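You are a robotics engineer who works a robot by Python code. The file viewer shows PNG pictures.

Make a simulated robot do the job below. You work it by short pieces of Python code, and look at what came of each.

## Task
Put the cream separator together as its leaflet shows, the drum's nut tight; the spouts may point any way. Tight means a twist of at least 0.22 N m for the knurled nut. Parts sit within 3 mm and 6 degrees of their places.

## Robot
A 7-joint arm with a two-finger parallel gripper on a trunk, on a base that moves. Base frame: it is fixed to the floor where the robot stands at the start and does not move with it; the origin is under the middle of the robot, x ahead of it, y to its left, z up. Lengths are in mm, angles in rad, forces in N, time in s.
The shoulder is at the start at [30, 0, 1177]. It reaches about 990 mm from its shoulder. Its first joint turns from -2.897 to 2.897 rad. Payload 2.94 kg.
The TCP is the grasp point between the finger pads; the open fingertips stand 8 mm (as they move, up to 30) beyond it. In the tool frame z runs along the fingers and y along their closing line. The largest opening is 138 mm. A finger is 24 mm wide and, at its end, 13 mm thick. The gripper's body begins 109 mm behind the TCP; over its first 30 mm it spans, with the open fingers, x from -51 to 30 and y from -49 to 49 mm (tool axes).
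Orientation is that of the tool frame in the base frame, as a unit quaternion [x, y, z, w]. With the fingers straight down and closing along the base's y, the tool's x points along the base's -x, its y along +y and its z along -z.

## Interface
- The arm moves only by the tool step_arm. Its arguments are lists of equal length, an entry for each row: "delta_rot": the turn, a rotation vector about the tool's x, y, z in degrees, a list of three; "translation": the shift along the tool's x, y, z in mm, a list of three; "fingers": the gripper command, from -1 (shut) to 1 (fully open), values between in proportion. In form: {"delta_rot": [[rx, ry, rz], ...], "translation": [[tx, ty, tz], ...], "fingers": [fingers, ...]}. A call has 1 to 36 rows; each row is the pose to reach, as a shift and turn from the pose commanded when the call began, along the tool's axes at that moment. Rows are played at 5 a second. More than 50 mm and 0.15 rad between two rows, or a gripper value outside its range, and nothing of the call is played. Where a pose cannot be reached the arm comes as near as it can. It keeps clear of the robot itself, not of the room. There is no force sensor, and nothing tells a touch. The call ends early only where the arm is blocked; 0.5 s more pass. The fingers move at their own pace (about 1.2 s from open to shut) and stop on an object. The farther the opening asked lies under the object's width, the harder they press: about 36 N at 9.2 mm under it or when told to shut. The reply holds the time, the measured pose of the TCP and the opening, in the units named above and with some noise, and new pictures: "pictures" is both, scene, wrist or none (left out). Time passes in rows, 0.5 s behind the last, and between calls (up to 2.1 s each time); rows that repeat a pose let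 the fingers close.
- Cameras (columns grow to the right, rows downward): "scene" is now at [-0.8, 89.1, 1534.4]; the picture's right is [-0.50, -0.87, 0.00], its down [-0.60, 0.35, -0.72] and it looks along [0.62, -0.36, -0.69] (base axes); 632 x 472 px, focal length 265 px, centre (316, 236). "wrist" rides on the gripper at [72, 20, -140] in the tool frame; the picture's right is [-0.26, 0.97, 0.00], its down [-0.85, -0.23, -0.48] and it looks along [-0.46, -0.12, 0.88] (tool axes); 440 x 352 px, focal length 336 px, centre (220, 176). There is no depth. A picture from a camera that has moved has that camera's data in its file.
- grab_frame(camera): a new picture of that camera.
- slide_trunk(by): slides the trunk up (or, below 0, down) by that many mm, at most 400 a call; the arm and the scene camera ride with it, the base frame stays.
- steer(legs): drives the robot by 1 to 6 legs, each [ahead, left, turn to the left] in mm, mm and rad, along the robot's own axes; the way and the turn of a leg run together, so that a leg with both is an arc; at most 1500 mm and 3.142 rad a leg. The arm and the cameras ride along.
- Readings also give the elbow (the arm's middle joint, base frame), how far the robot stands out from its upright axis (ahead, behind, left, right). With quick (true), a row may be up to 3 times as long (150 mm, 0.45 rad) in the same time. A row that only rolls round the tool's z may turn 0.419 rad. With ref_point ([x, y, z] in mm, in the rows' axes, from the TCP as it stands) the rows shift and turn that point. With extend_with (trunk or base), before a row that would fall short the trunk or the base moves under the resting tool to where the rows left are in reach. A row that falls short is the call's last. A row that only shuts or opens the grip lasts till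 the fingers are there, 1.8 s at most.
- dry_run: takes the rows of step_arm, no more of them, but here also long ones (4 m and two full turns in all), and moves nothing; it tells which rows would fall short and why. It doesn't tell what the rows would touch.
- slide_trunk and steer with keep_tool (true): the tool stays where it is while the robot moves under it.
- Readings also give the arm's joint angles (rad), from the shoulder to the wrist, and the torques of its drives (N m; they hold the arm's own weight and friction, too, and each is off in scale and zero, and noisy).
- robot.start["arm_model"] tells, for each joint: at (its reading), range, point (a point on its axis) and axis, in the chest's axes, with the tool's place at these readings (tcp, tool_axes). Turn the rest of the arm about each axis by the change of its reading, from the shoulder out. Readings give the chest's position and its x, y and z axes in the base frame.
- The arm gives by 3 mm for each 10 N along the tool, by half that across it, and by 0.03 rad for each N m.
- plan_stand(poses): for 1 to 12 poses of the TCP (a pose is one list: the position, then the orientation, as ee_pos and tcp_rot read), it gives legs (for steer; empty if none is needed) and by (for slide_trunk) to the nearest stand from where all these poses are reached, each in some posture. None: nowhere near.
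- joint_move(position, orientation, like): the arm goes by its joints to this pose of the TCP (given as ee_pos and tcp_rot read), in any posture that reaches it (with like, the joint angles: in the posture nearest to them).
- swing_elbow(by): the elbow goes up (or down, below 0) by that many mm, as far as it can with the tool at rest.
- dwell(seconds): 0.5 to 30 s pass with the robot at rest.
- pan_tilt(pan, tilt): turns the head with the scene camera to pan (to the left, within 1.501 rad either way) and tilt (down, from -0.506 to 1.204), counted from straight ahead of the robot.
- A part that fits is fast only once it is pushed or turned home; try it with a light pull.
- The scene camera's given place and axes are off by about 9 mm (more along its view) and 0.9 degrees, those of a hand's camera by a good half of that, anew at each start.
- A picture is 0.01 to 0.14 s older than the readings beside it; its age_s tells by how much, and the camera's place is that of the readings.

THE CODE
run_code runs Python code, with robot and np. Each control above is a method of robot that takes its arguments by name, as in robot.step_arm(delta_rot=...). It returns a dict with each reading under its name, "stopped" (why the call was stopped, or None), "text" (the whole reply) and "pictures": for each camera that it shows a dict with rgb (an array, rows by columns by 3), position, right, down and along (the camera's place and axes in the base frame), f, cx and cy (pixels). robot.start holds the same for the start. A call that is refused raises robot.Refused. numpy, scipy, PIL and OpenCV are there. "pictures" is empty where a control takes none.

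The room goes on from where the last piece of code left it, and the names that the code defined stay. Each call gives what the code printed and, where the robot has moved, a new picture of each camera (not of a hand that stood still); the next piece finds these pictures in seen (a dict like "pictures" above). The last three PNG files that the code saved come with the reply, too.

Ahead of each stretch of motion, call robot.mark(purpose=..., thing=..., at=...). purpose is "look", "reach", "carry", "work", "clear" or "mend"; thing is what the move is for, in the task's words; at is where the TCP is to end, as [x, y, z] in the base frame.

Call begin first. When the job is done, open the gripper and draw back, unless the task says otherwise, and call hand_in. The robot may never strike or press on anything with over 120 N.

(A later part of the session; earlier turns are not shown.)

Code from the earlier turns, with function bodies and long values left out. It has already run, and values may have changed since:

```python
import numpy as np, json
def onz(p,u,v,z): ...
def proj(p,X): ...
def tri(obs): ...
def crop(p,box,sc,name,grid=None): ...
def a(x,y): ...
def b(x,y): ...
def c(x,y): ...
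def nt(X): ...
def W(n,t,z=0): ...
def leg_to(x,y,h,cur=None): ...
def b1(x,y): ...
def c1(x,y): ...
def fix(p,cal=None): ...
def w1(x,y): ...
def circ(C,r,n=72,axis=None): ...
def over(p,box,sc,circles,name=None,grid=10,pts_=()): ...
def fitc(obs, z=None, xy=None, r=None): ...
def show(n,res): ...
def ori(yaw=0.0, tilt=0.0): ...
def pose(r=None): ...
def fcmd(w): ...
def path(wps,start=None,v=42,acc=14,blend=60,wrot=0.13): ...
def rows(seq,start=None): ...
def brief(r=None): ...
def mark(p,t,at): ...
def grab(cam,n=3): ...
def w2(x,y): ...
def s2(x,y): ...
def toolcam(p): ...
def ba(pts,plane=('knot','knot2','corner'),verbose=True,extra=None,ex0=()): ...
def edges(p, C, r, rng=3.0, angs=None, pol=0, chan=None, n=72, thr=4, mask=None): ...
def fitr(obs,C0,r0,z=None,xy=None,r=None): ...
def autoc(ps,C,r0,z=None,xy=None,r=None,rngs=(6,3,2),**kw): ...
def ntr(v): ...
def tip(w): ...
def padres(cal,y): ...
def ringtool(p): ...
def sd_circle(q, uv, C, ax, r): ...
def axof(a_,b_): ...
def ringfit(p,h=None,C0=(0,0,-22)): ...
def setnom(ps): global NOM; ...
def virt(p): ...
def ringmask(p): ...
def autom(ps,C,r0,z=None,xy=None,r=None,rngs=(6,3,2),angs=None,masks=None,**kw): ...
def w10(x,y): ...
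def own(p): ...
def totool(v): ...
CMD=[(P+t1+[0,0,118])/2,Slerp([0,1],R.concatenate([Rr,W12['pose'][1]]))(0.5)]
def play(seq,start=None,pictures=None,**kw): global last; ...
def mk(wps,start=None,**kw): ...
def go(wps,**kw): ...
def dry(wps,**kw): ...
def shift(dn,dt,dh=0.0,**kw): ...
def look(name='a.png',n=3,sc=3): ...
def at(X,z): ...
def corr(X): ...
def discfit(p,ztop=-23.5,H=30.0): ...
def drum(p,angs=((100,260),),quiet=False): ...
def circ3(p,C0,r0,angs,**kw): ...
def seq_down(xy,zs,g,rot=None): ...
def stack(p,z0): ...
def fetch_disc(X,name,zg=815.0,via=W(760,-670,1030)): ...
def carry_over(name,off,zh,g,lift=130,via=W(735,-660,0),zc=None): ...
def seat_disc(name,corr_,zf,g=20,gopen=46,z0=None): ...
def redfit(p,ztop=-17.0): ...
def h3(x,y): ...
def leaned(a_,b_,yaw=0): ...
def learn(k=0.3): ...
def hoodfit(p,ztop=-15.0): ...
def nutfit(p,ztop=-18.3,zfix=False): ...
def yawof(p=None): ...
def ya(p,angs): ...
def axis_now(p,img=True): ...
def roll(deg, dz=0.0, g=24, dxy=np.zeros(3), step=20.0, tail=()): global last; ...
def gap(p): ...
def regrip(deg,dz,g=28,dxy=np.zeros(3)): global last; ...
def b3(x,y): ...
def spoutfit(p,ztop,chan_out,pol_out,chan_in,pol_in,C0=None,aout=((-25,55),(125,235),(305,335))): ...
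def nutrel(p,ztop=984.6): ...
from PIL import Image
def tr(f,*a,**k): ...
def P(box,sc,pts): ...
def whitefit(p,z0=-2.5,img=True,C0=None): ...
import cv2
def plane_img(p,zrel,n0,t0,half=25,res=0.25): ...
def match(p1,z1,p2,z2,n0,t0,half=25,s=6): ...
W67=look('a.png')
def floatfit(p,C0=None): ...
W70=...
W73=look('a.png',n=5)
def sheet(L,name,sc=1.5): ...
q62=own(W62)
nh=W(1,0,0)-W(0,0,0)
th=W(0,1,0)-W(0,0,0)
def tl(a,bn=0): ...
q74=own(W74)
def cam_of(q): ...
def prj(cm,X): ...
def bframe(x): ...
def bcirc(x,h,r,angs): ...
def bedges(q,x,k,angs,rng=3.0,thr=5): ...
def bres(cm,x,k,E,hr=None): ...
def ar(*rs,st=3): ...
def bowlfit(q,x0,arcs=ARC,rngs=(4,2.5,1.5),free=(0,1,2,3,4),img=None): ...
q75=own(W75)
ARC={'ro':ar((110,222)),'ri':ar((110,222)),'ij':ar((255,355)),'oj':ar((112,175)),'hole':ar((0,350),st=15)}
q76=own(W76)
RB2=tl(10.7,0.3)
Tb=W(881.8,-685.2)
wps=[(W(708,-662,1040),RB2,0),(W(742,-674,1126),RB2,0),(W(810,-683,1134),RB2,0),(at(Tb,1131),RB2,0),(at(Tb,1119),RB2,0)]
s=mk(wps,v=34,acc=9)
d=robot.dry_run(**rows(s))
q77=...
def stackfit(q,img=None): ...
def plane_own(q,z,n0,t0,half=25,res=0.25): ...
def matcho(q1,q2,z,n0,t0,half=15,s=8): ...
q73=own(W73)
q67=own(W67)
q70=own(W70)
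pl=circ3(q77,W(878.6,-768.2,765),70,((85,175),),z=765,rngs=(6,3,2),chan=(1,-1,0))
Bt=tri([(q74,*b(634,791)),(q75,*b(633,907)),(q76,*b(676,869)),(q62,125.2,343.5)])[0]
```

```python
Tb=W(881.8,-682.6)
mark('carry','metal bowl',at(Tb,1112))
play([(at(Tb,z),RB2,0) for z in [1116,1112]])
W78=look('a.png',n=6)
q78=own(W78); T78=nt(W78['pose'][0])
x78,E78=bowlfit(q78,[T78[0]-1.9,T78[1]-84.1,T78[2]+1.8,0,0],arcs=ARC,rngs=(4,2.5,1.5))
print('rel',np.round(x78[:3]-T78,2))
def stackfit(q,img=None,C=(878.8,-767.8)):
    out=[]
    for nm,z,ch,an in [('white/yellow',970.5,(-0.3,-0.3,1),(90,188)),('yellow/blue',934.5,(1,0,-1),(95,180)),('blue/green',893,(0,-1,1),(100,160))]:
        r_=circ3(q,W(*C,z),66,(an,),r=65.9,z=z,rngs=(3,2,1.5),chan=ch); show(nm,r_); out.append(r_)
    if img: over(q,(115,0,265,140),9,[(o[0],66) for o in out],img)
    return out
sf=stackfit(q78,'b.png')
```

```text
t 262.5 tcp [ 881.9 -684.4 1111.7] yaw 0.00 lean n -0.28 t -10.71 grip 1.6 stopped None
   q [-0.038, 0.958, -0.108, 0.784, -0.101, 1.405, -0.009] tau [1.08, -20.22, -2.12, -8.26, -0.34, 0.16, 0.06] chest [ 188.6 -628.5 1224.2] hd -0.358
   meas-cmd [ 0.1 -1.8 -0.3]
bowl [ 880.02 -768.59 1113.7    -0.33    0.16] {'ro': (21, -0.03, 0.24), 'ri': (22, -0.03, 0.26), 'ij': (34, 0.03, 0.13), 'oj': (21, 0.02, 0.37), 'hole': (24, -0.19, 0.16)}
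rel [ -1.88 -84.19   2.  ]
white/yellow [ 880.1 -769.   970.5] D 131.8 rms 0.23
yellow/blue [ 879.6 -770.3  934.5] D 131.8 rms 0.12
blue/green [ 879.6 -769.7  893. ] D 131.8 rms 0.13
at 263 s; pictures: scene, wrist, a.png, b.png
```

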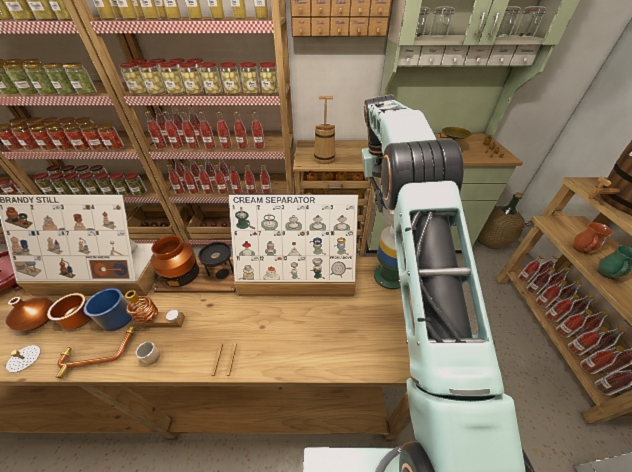

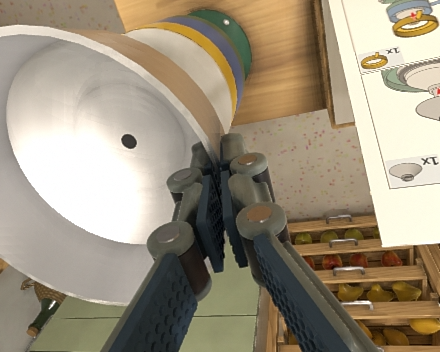

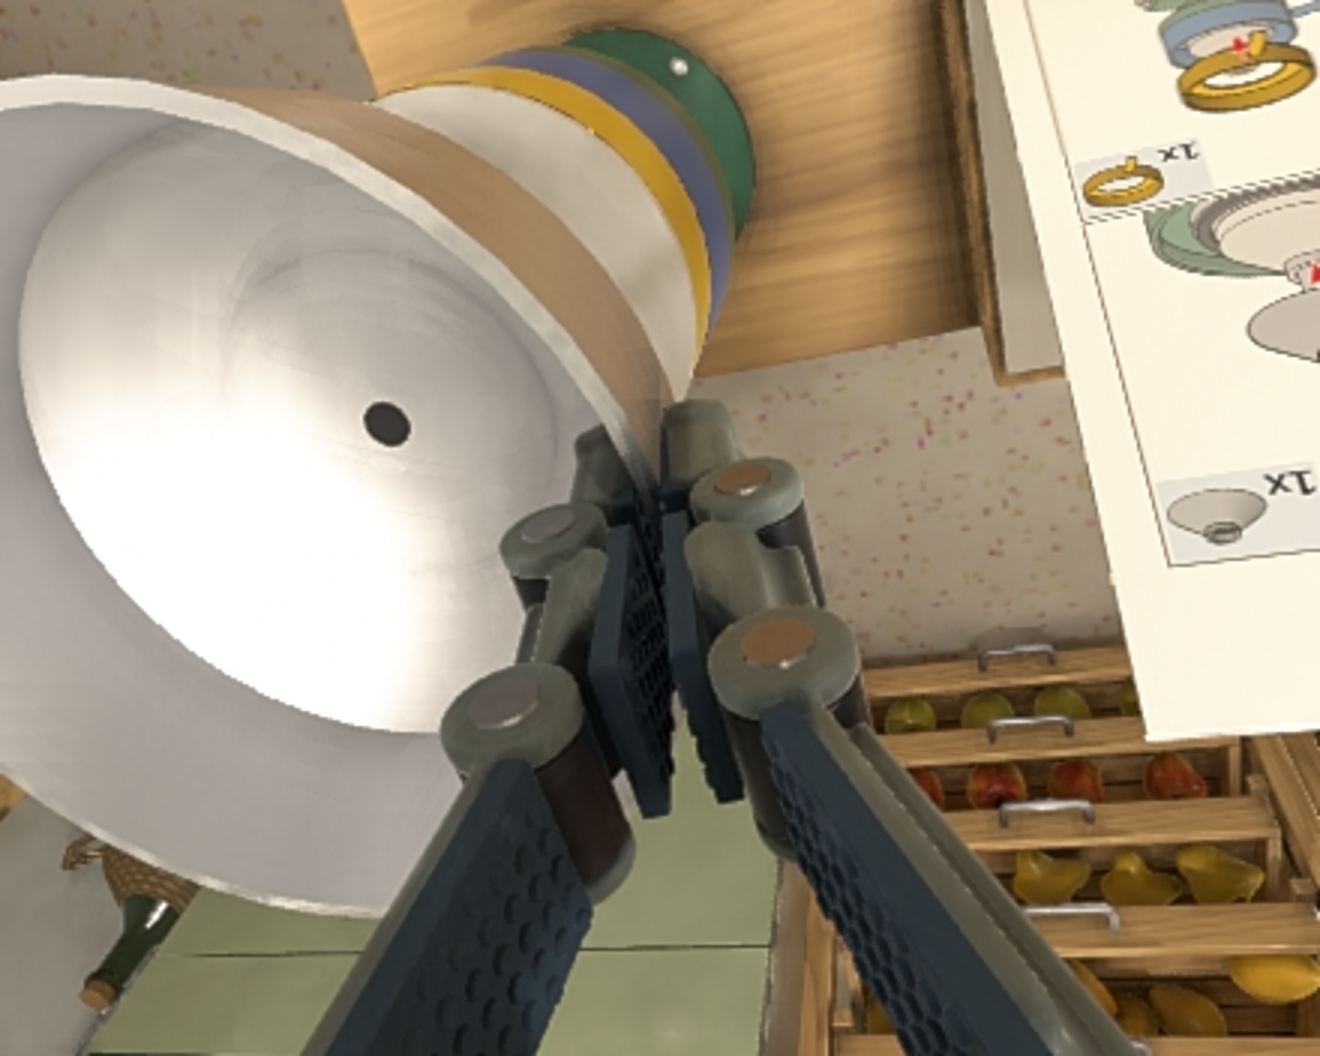

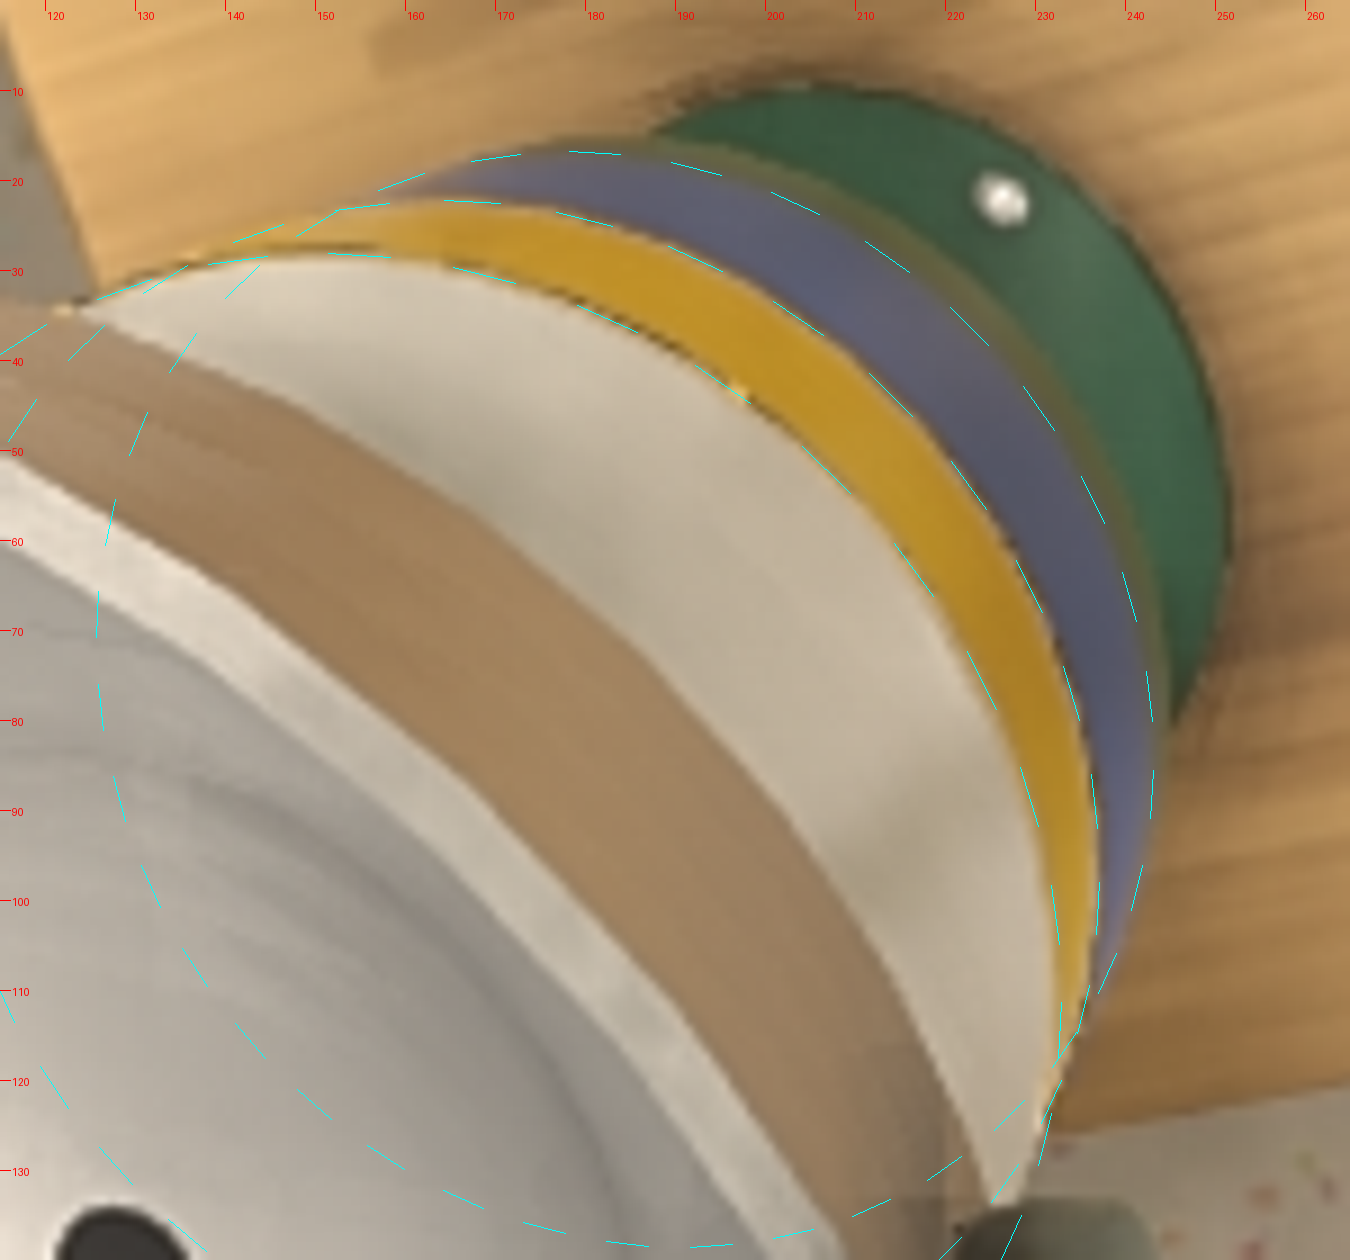

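```python
Tb=W(881.6,-682.9)
mark('carry','metal bowl',at(Tb,1101))
play([(at(Tb,z),RB2,0) for z in [1109,1106,1103.5,1101]])
def chk(name='a.png',x0=(0,0)):
    p=look(name,n=6); q=own(p); T=nt(p['pose'][0])
    x,E=bowlfit(q,[T[0]-1.9,T[1]-84.1,T[2]+1.8+1.46*x0[1],*x0],arcs=ARC,rngs=(6,4,2.5,1.5))
    print('rel',np.round(x[:3]-T,2),'foot',np.round([x[0]-85.9*np.radians(x[3]),x[1]-85.9*np.radians(x[4]),x[2]-85.9],1))
    stackfit(q,C=(879.8,-769.3)); return p,x
W79,x79=chk()
```

```text
t 263.6 tcp [ 880.3 -681.8 1100.9] yaw -0.11 lean n -0.27 t -10.82 grip 1.6 stopped None
   q [-0.042, 0.96, -0.108, 0.812, -0.101, 1.375, -0.002] tau [-0.11, -20.37, -2.01, -7.99, -0.3, 0.16, -0.02] chest [ 188.7 -628.5 1224.2] hd -0.36
   meas-cmd [-1.3  1.1 -0.1]
bowl [ 878.25 -765.97 1103.12   -0.35    0.31] {'ro': (21, -0.03, 0.25), 'ri': (22, -0.03, 0.27), 'ij': (34, 0.04, 0.11), 'oj': (21, 0.01, 0.28), 'hole': (24, -0.17, 0.17)}
rel [ -2.05 -84.17   2.22] foot [ 878.8 -766.4 1017.2]
white/yellow [ 878.7 -766.3  970.5] D 131.8 rms 0.25
yellow/blue [ 878.6 -769.   934.5] D 131.8 rms 0.13
blue/green [ 878.6 -768.5  893. ] D 131.8 rms 0.09
at 264 s; pictures: scene, wrist, a.png
```

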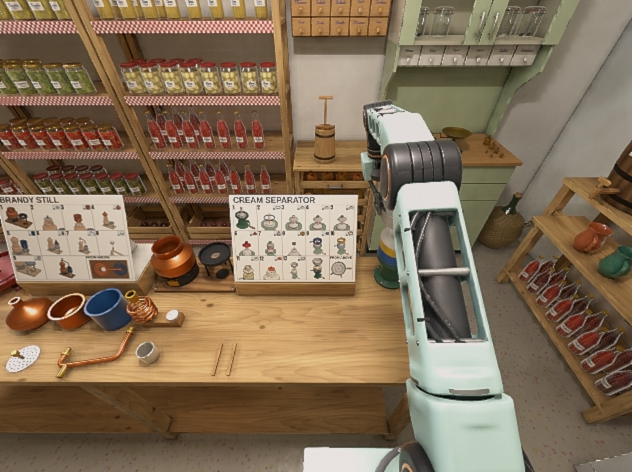

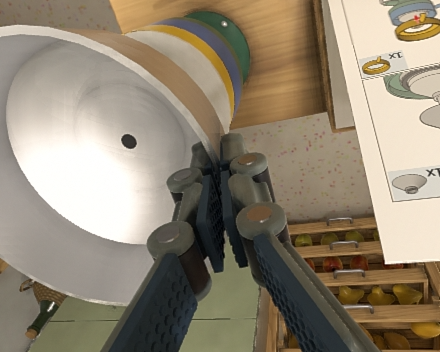

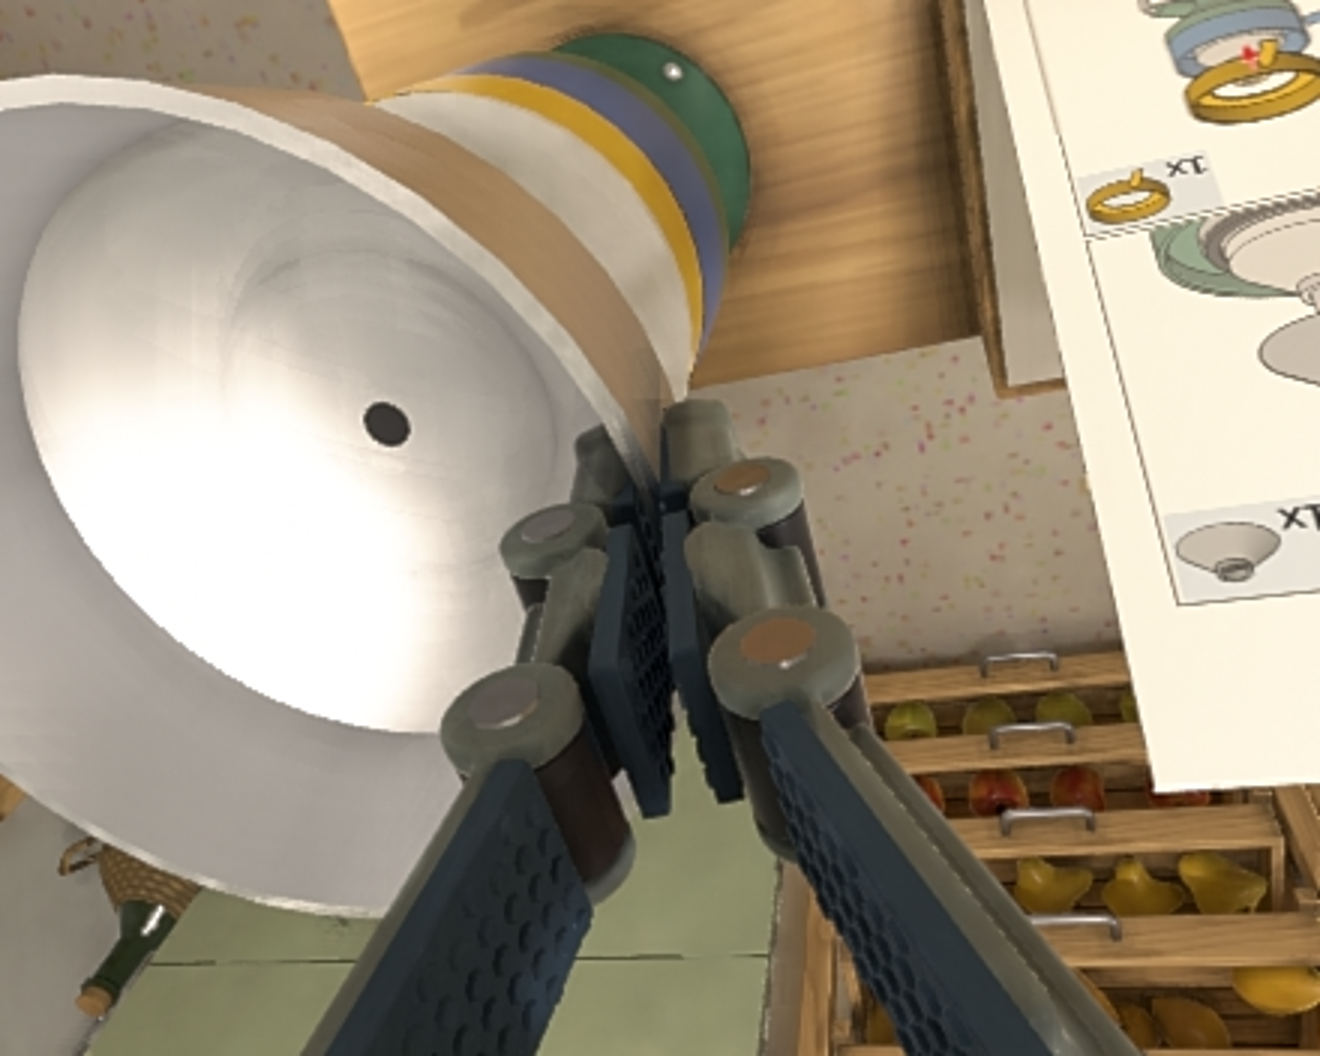

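```python
def stackfit(q,img=None,C=(878.8,-767.8)):
    out=[]
    for nm,z,ch,an in [('white/yellow',966.5,(-0.3,-0.3,1),(90,188)),('yellow/blue',934.5,(1,0,-1),(95,180)),('blue/green',893,(0,-1,1),(100,160))]:
        r_=circ3(q,W(*C,z),66,(an,),r=65.9,z=z,rngs=(3,2,1.5),chan=ch); show(nm,r_); out.append(r_)
    if img: over(q,(115,0,265,140),9,[(o[0],66) for o in out],img)
    return out
Tb=W(881.6,-685.2)
mark('carry','metal bowl',at(Tb,1098))
play([(at(Tb,z),RB2,0) for z in [1100.5,1099.3,1098]])
W80,x80=chk()
```

```text
t 264.4 tcp [ 881.  -685.8 1098.3] yaw -0.21 lean n -0.42 t -10.73 grip 1.6 stopped None
   q [-0.037, 0.965, -0.108, 0.81, -0.101, 1.372, -0.007] tau [0.15, -18.15, -2.02, -8.2, -0.48, 0.11, 0.07] chest [ 188.4 -628.4 1224.2] hd -0.358
   meas-cmd [-0.6 -0.6  0.3]
bowl [ 878.8  -769.93 1100.47   -0.24    0.26] {'ro': (21, -0.03, 0.24), 'ri': (21, -0.04, 0.27), 'ij': (34, 0.03, 0.13), 'oj': (21, 0.04, 0.33), 'hole': (24, -0.2, 0.14)}
rel [ -2.2  -84.13   2.17] foot [ 879.2 -770.3 1014.6]
white/yellow [ 879.2 -767.8  966.5] D 131.8 rms 0.18
yellow/blue [ 878.9 -769.4  934.5] D 131.8 rms 0.19
blue/green [ 878.8 -768.9  893. ] D 131.8 rms 0.08
at 264 s; pictures: scene, wrist, a.png
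```

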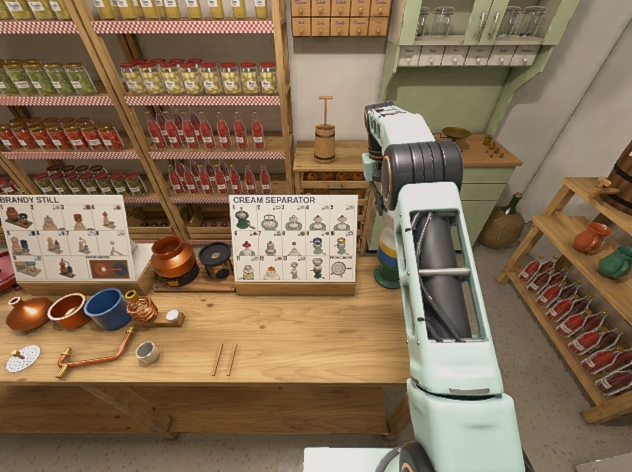

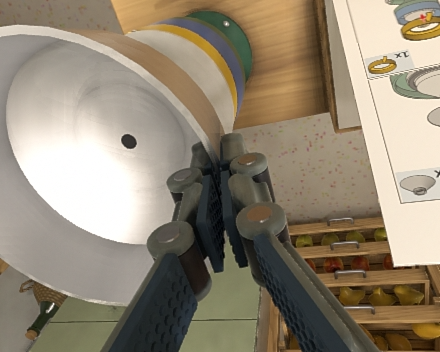

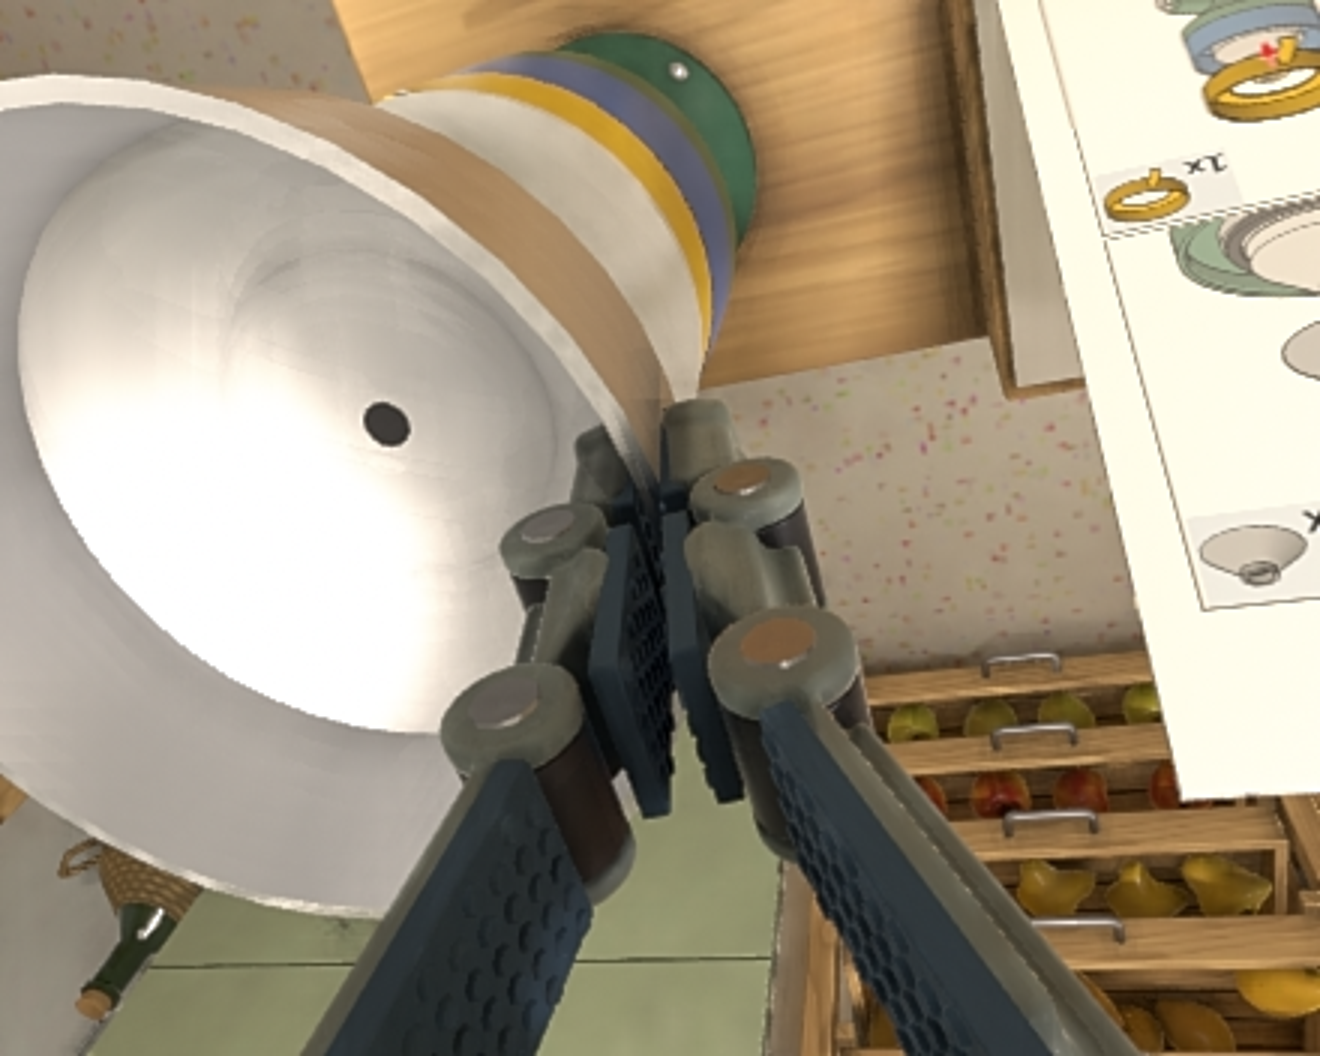

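```python
Tb=W(881.6,-684.6)
mark('carry','metal bowl',at(Tb,1094.8))
play([(at(Tb,z),RB2,0) for z in [1096.8,1095.8,1094.8]])
W81,x81=chk()
```

```text
t 265.3 tcp [ 880.2 -684.3 1097.3] yaw -0.14 lean n -0.23 t -11.05 grip 1.6 stopped None
   q [-0.042, 0.963, -0.11, 0.817, -0.103, 1.365, -0.002] tau [1.13, -17.44, -2.13, -6.06, -0.46, 0.03, 0.04] chest [ 188.  -628.1 1224.2] hd -0.358
   meas-cmd [-1.4  0.3  2.5]
bowl [ 878.22 -767.54 1102.3    -0.41    2.33] {'ro': (21, -0.05, 0.24), 'ri': (21, -0.03, 0.28), 'ij': (34, 0.02, 0.14), 'oj': (19, 0.05, 0.28), 'hole': (24, -0.18, 0.14)}
rel [ -1.98 -83.24   5.  ] foot [ 878.8 -771.  1016.4]
white/yellow [ 878.8 -768.4  966.5] D 131.8 rms 0.11
yellow/blue [ 878.5 -770.1  934.5] D 131.8 rms 0.13
blue/green [ 878.4 -769.6  893. ] D 131.8 rms 0.09
at 265 s; pictures: scene, wrist, a.png
```

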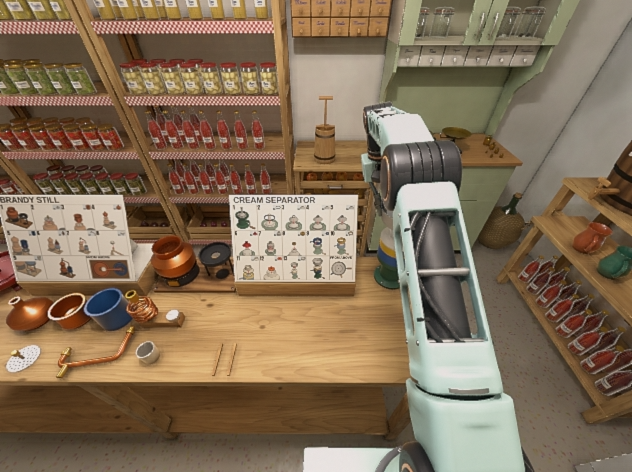

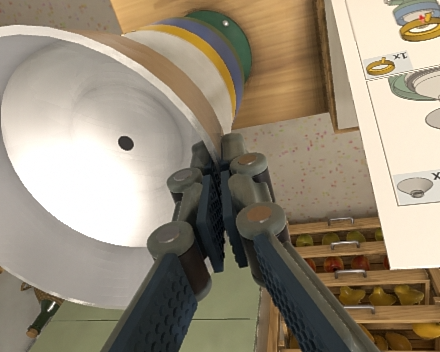

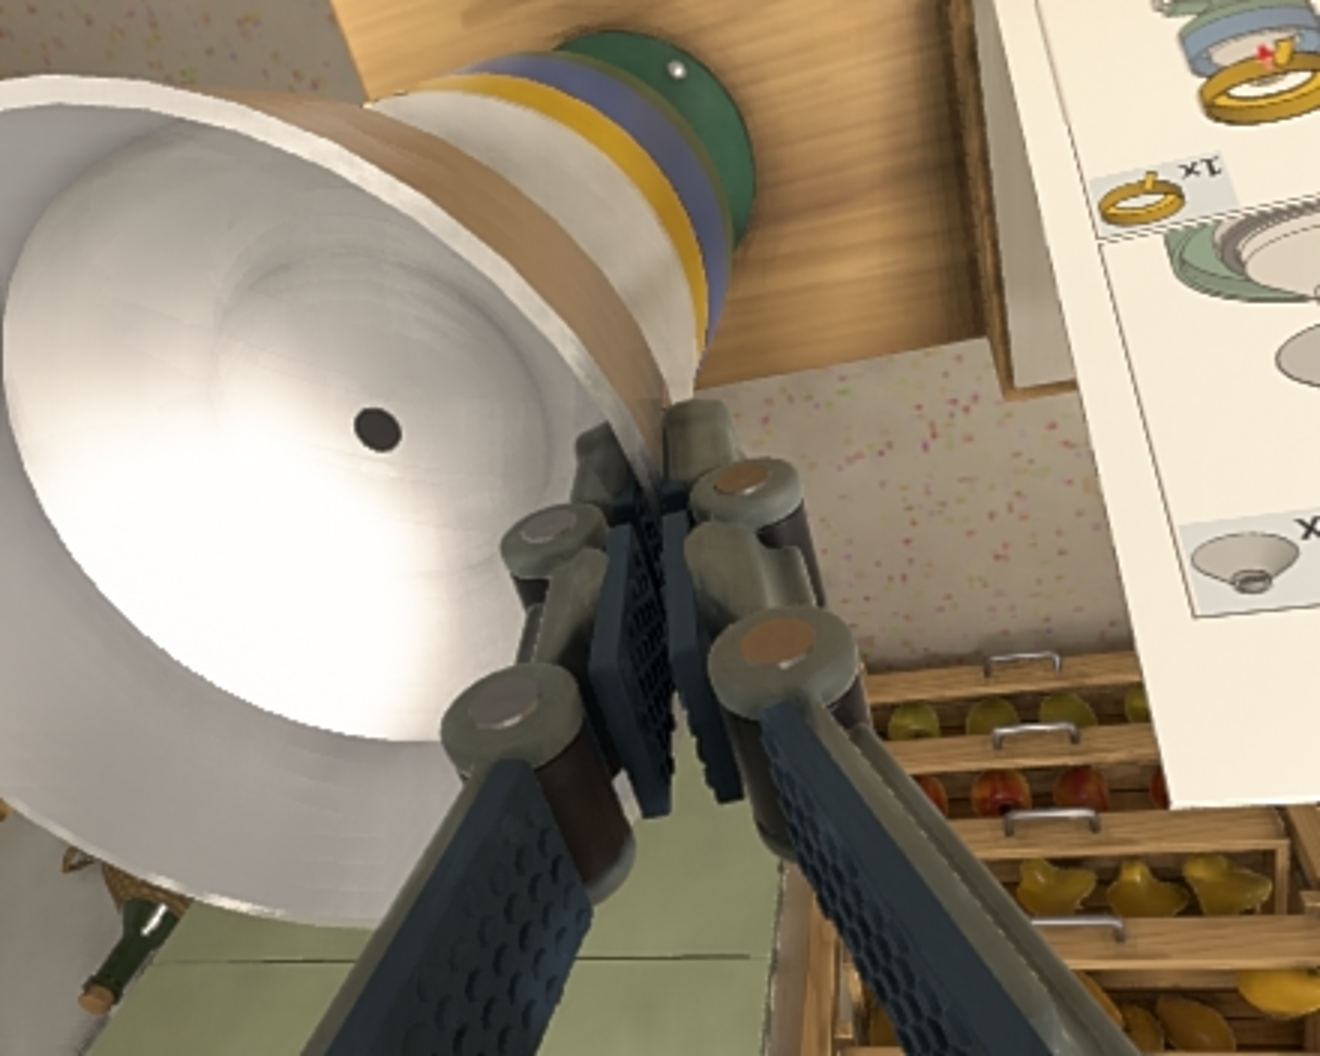

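```python
Tb=W(881.6,-684.5)
mark('carry','metal bowl',at(Tb,1098))
play([(at(Tb,z),RB2,0) for z in [1097,1098]])
W82,x82=chk(x0=(0,0.8))
```

```text
t 266.0 tcp [ 880.2 -684.7 1098.9] yaw -0.10 lean n -0.39 t -10.84 grip 1.6 stopped None
   q [-0.04, 0.963, -0.11, 0.813, -0.103, 1.37, -0.005] tau [0.28, -18.66, -1.36, -8.24, -0.03, 0.24, -0.07] chest [ 188.4 -628.5 1224.1] hd -0.36
   meas-cmd [-1.4 -0.2  0.9]
bowl [ 878.15 -768.68 1101.53   -0.22    0.59] {'ro': (21, -0.05, 0.24), 'ri': (21, -0.03, 0.26), 'ij': (34, 0.03, 0.15), 'oj': (21, 0.08, 0.38), 'hole': (24, -0.16, 0.16)}
rel [ -2.05 -83.98   2.63] foot [ 878.5 -769.6 1015.6]
white/yellow [ 878.7 -767.8  966.5] D 131.8 rms 0.15
yellow/blue [ 878.4 -769.3  934.5] D 131.8 rms 0.12
blue/green [ 878.4 -768.8  893. ] D 131.8 rms 0.08
at 266 s; pictures: scene, wrist, a.png
```

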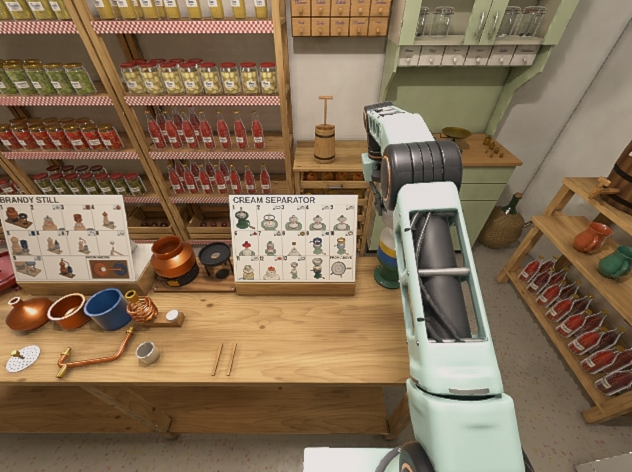

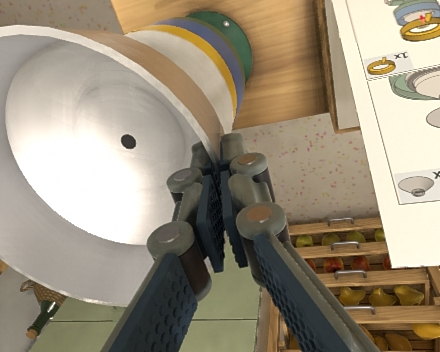

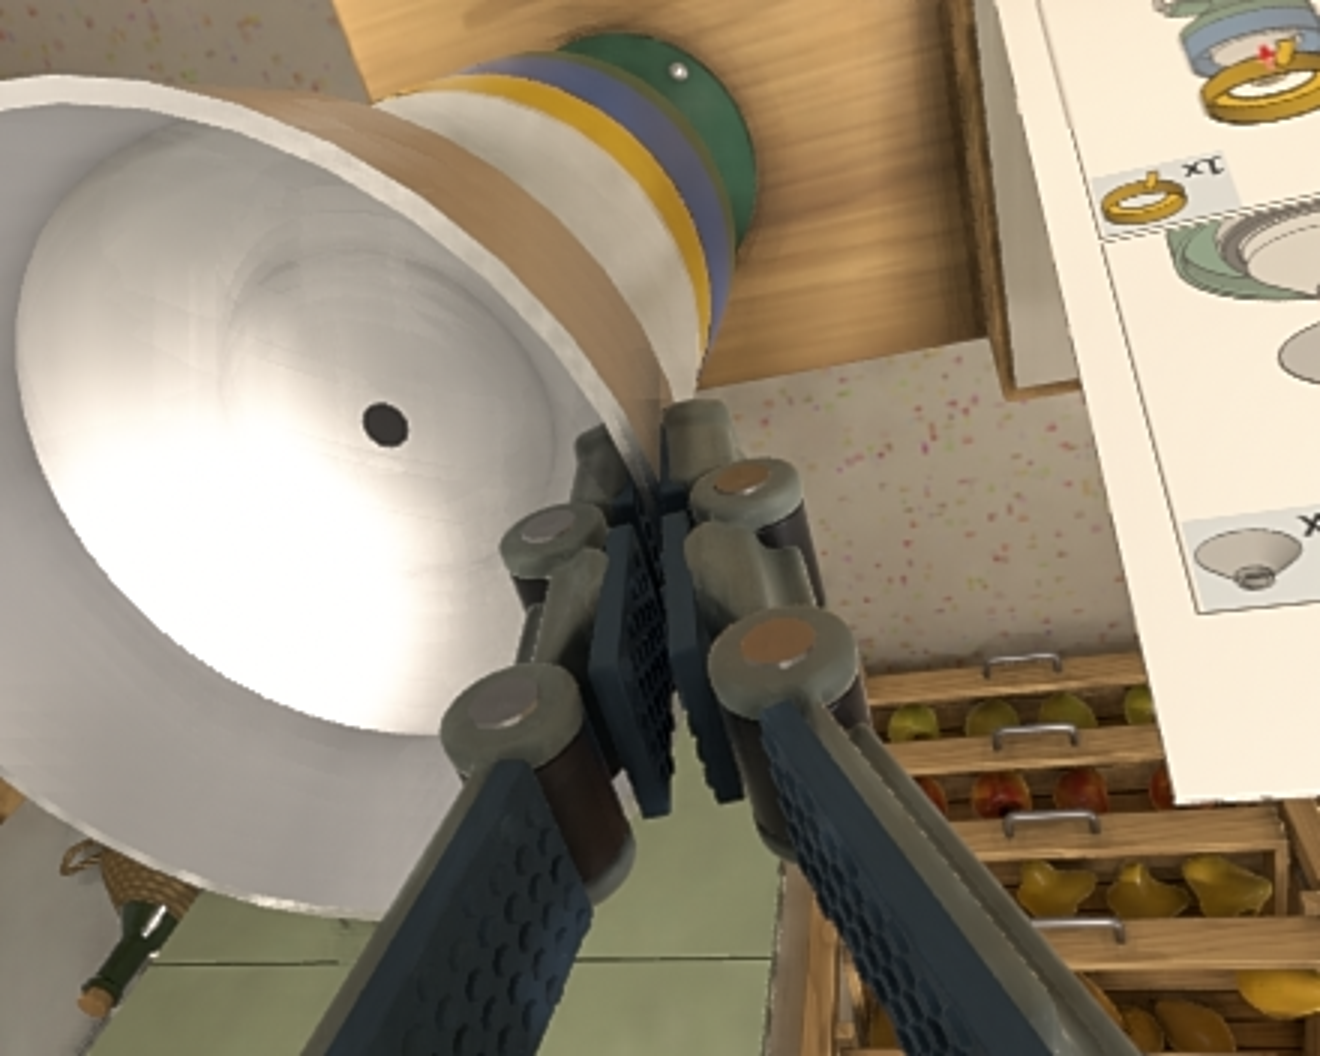

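```python
p0=CMD[0].copy(); zb2=RB2.apply([0,0,1])
s=[(p0-d_*zb2,RB2,g) for d_,g in [(0,14),(0.5,28),(7,30),(20,30),(38,30),(54,32)]]
d=robot.dry_run(**rows(s)); print(d['text'][:100])
if 'every row' in d['text']:
    mark('clear','metal bowl',s[-1][0])
    play(s)
    W83=look('a.png',n=6); q83=own(W83)
    x83,E83=bowlfit(q83,[878.6,-769.4,1101,0,0],arcs=ARC,rngs=(6,4,2.5,1.5),img='b.png')
    print('foot',np.round([x83[0]-85.9*np.radians(x83[3]),x83[1]-85.9*np.radians(x83[4]),x83[2]-85.9],1))
    tr(stackfit,q83,C=(878.8,-769))
```

```text
every row is in reach
t 268.6 tcp [ 881.2 -675.5 1151.7] yaw 0.01 lean n -0.34 t -10.38 grip 31.5 stopped None
   q [-0.044, 0.953, -0.105, 0.682, -0.096, 1.51, -0.014] tau [0.31, -18.97, -1.74, -7.02, -0.14, 0.11, 0.04] chest [ 188.3 -628.4 1224.2] hd -0.358
   meas-cmd [-0.7 -1.1  0.6]
bowl [ 878.89 -769.68 1101.71    0.07    0.11] {'ro': (30, -0.07, 0.21), 'ri': (32, -0.01, 0.19), 'ij': (32, -0.02, 0.13), 'oj': (19, 0.1, 0.17), 'hole': (24, -0.03, 0.11)}
foot [ 878.8 -769.8 1015.8]
white/yellow [ 879.1 -768.7  966.5] D 131.8 rms 0.1
yellow/blue [ 878.8 -770.3  934.5] D 131.8 rms 0.14
blue/green [ 878.8 -769.7  893. ] D 131.8 rms 0.04
at 269 s; pictures: scene, wrist, a.png, b.png
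```

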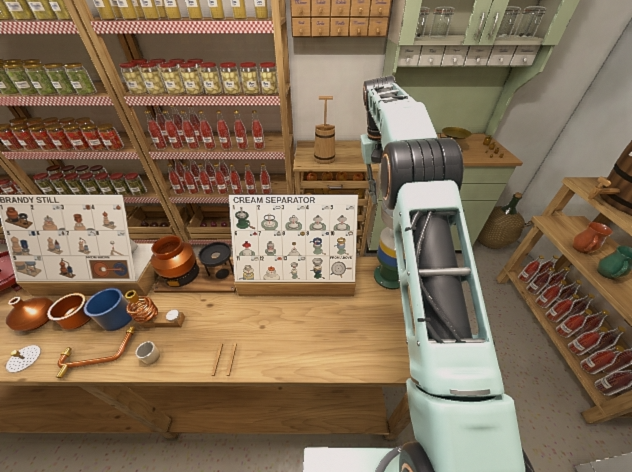

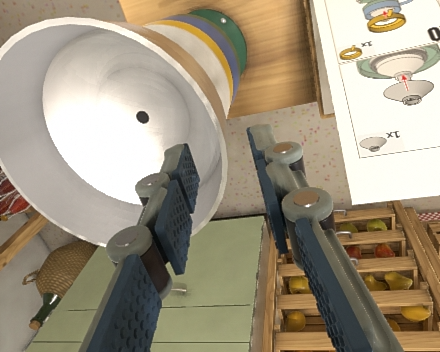

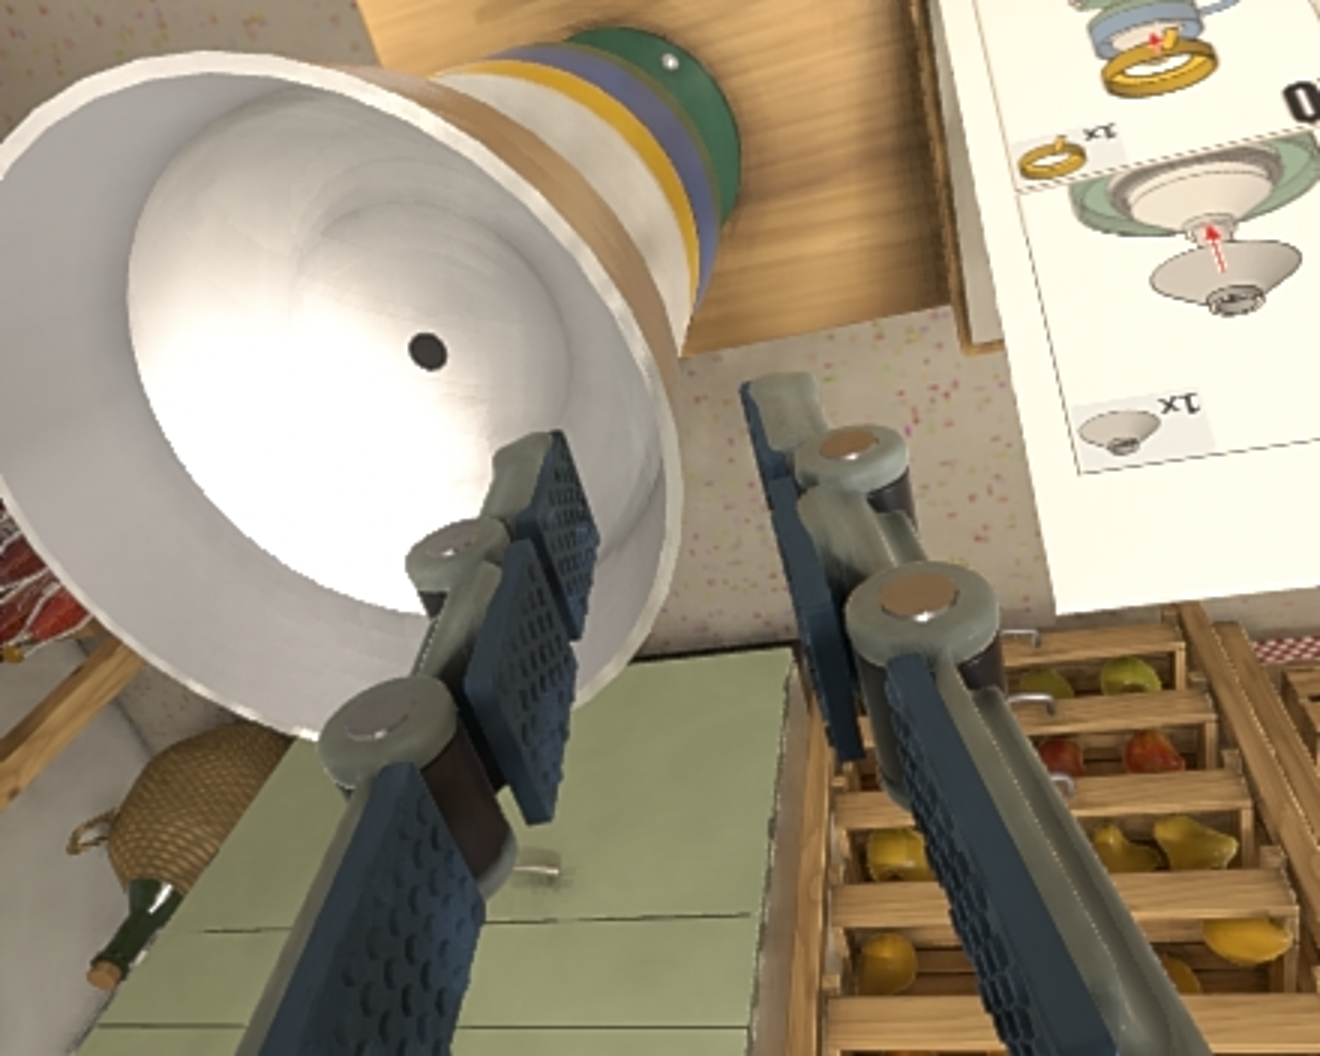

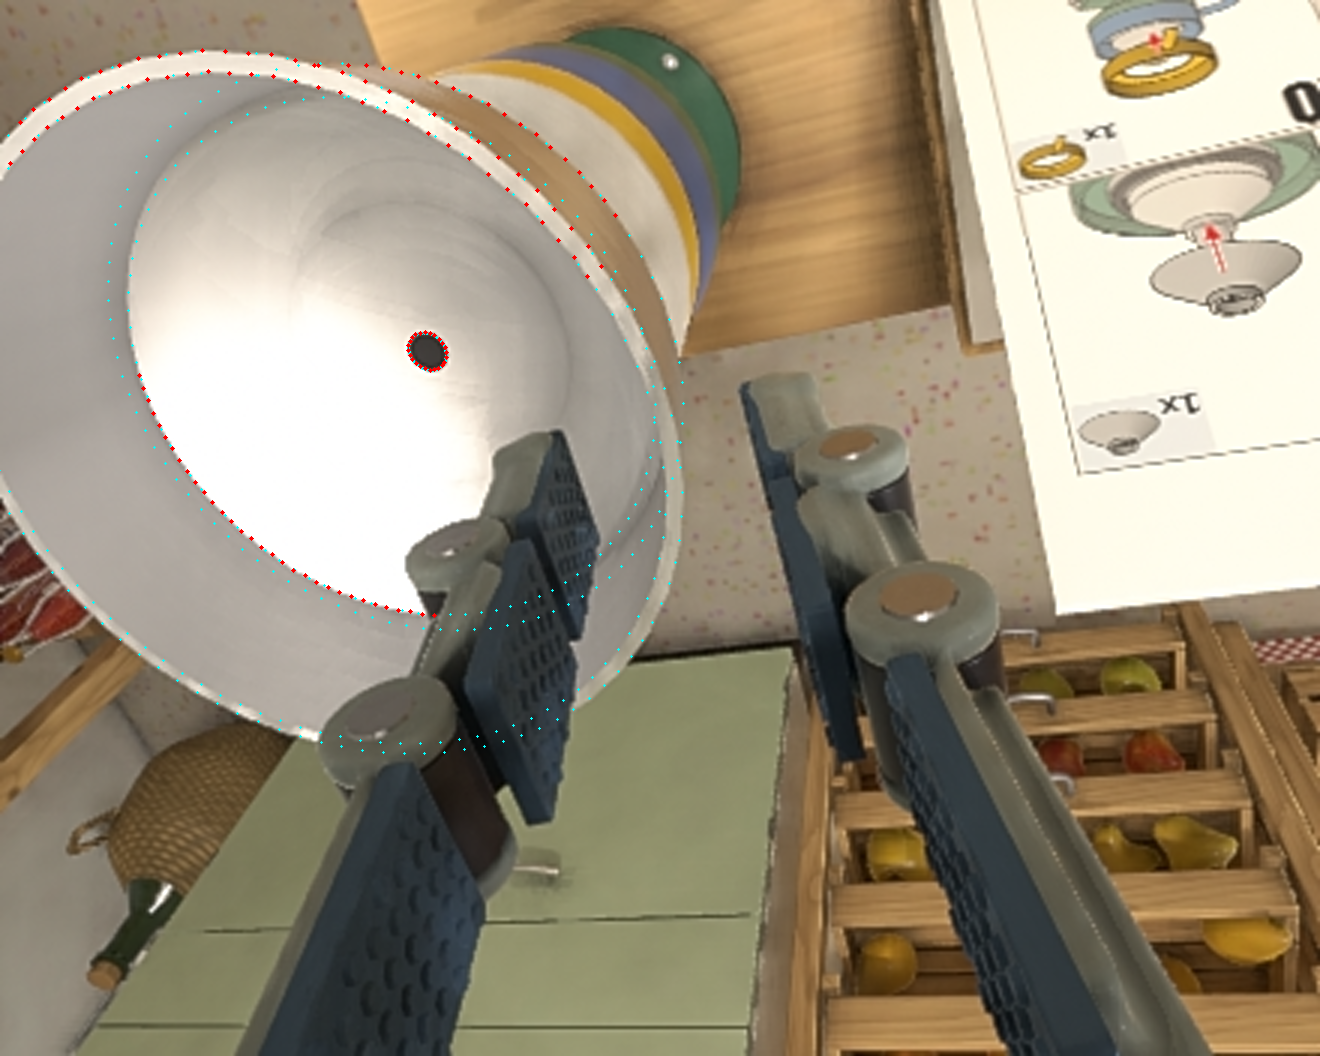

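```python
wps=[(W(760,-690,1162),tl(5),80),(W(610,-790,1130),ori(0),136)]
s=mk(wps)
print([tuple(np.round(nt(x[0])).astype(int).tolist())+(round(x[2]),) for x in s])
d=robot.dry_run(**rows(s)); print(d['text'][:100])
if 'every row' in d['text']:
    mark('clear','cream separator',s[-1][0])
    play(s)
    W84=look('a.png',n=5)
    S13=grab('scene',6)
    Image.fromarray(np.asarray(S13['rgb']).astype(np.uint8)).crop((300,160,460,320)).resize((1120,1120),Image.LANCZOS).save('b.png')
```

```text
[(869, -676, 1152, 37), (844, -679, 1154, 47), (807, -684, 1158, 62), (770, -694, 1158, 77), (735, -708, 1156, 89), (703, -728, 1150, 101), (672, -748, 1143, 113), (641, -769, 1137, 124), (620, -783, 1132, 132), (610, -790, 1130, 136)]
every row is in reach
t 271.1 tcp [ 610.5 -791.6 1128.6] yaw 0.30 lean n 0.25 t -0.07 grip 135.6 stopped None
   q [0.265, 0.225, -0.143, 1.937, 0.038, 0.979, -0.435] tau [-0.08, -10.03, -1.01, -7.15, 0.14, 0.16, 0.06] chest [ 188.3 -628.3 1224.2] hd -0.358
   meas-cmd [ 0.5 -1.6 -1.4]
at 271 s; pictures: scene, wrist, a.png, b.png
```

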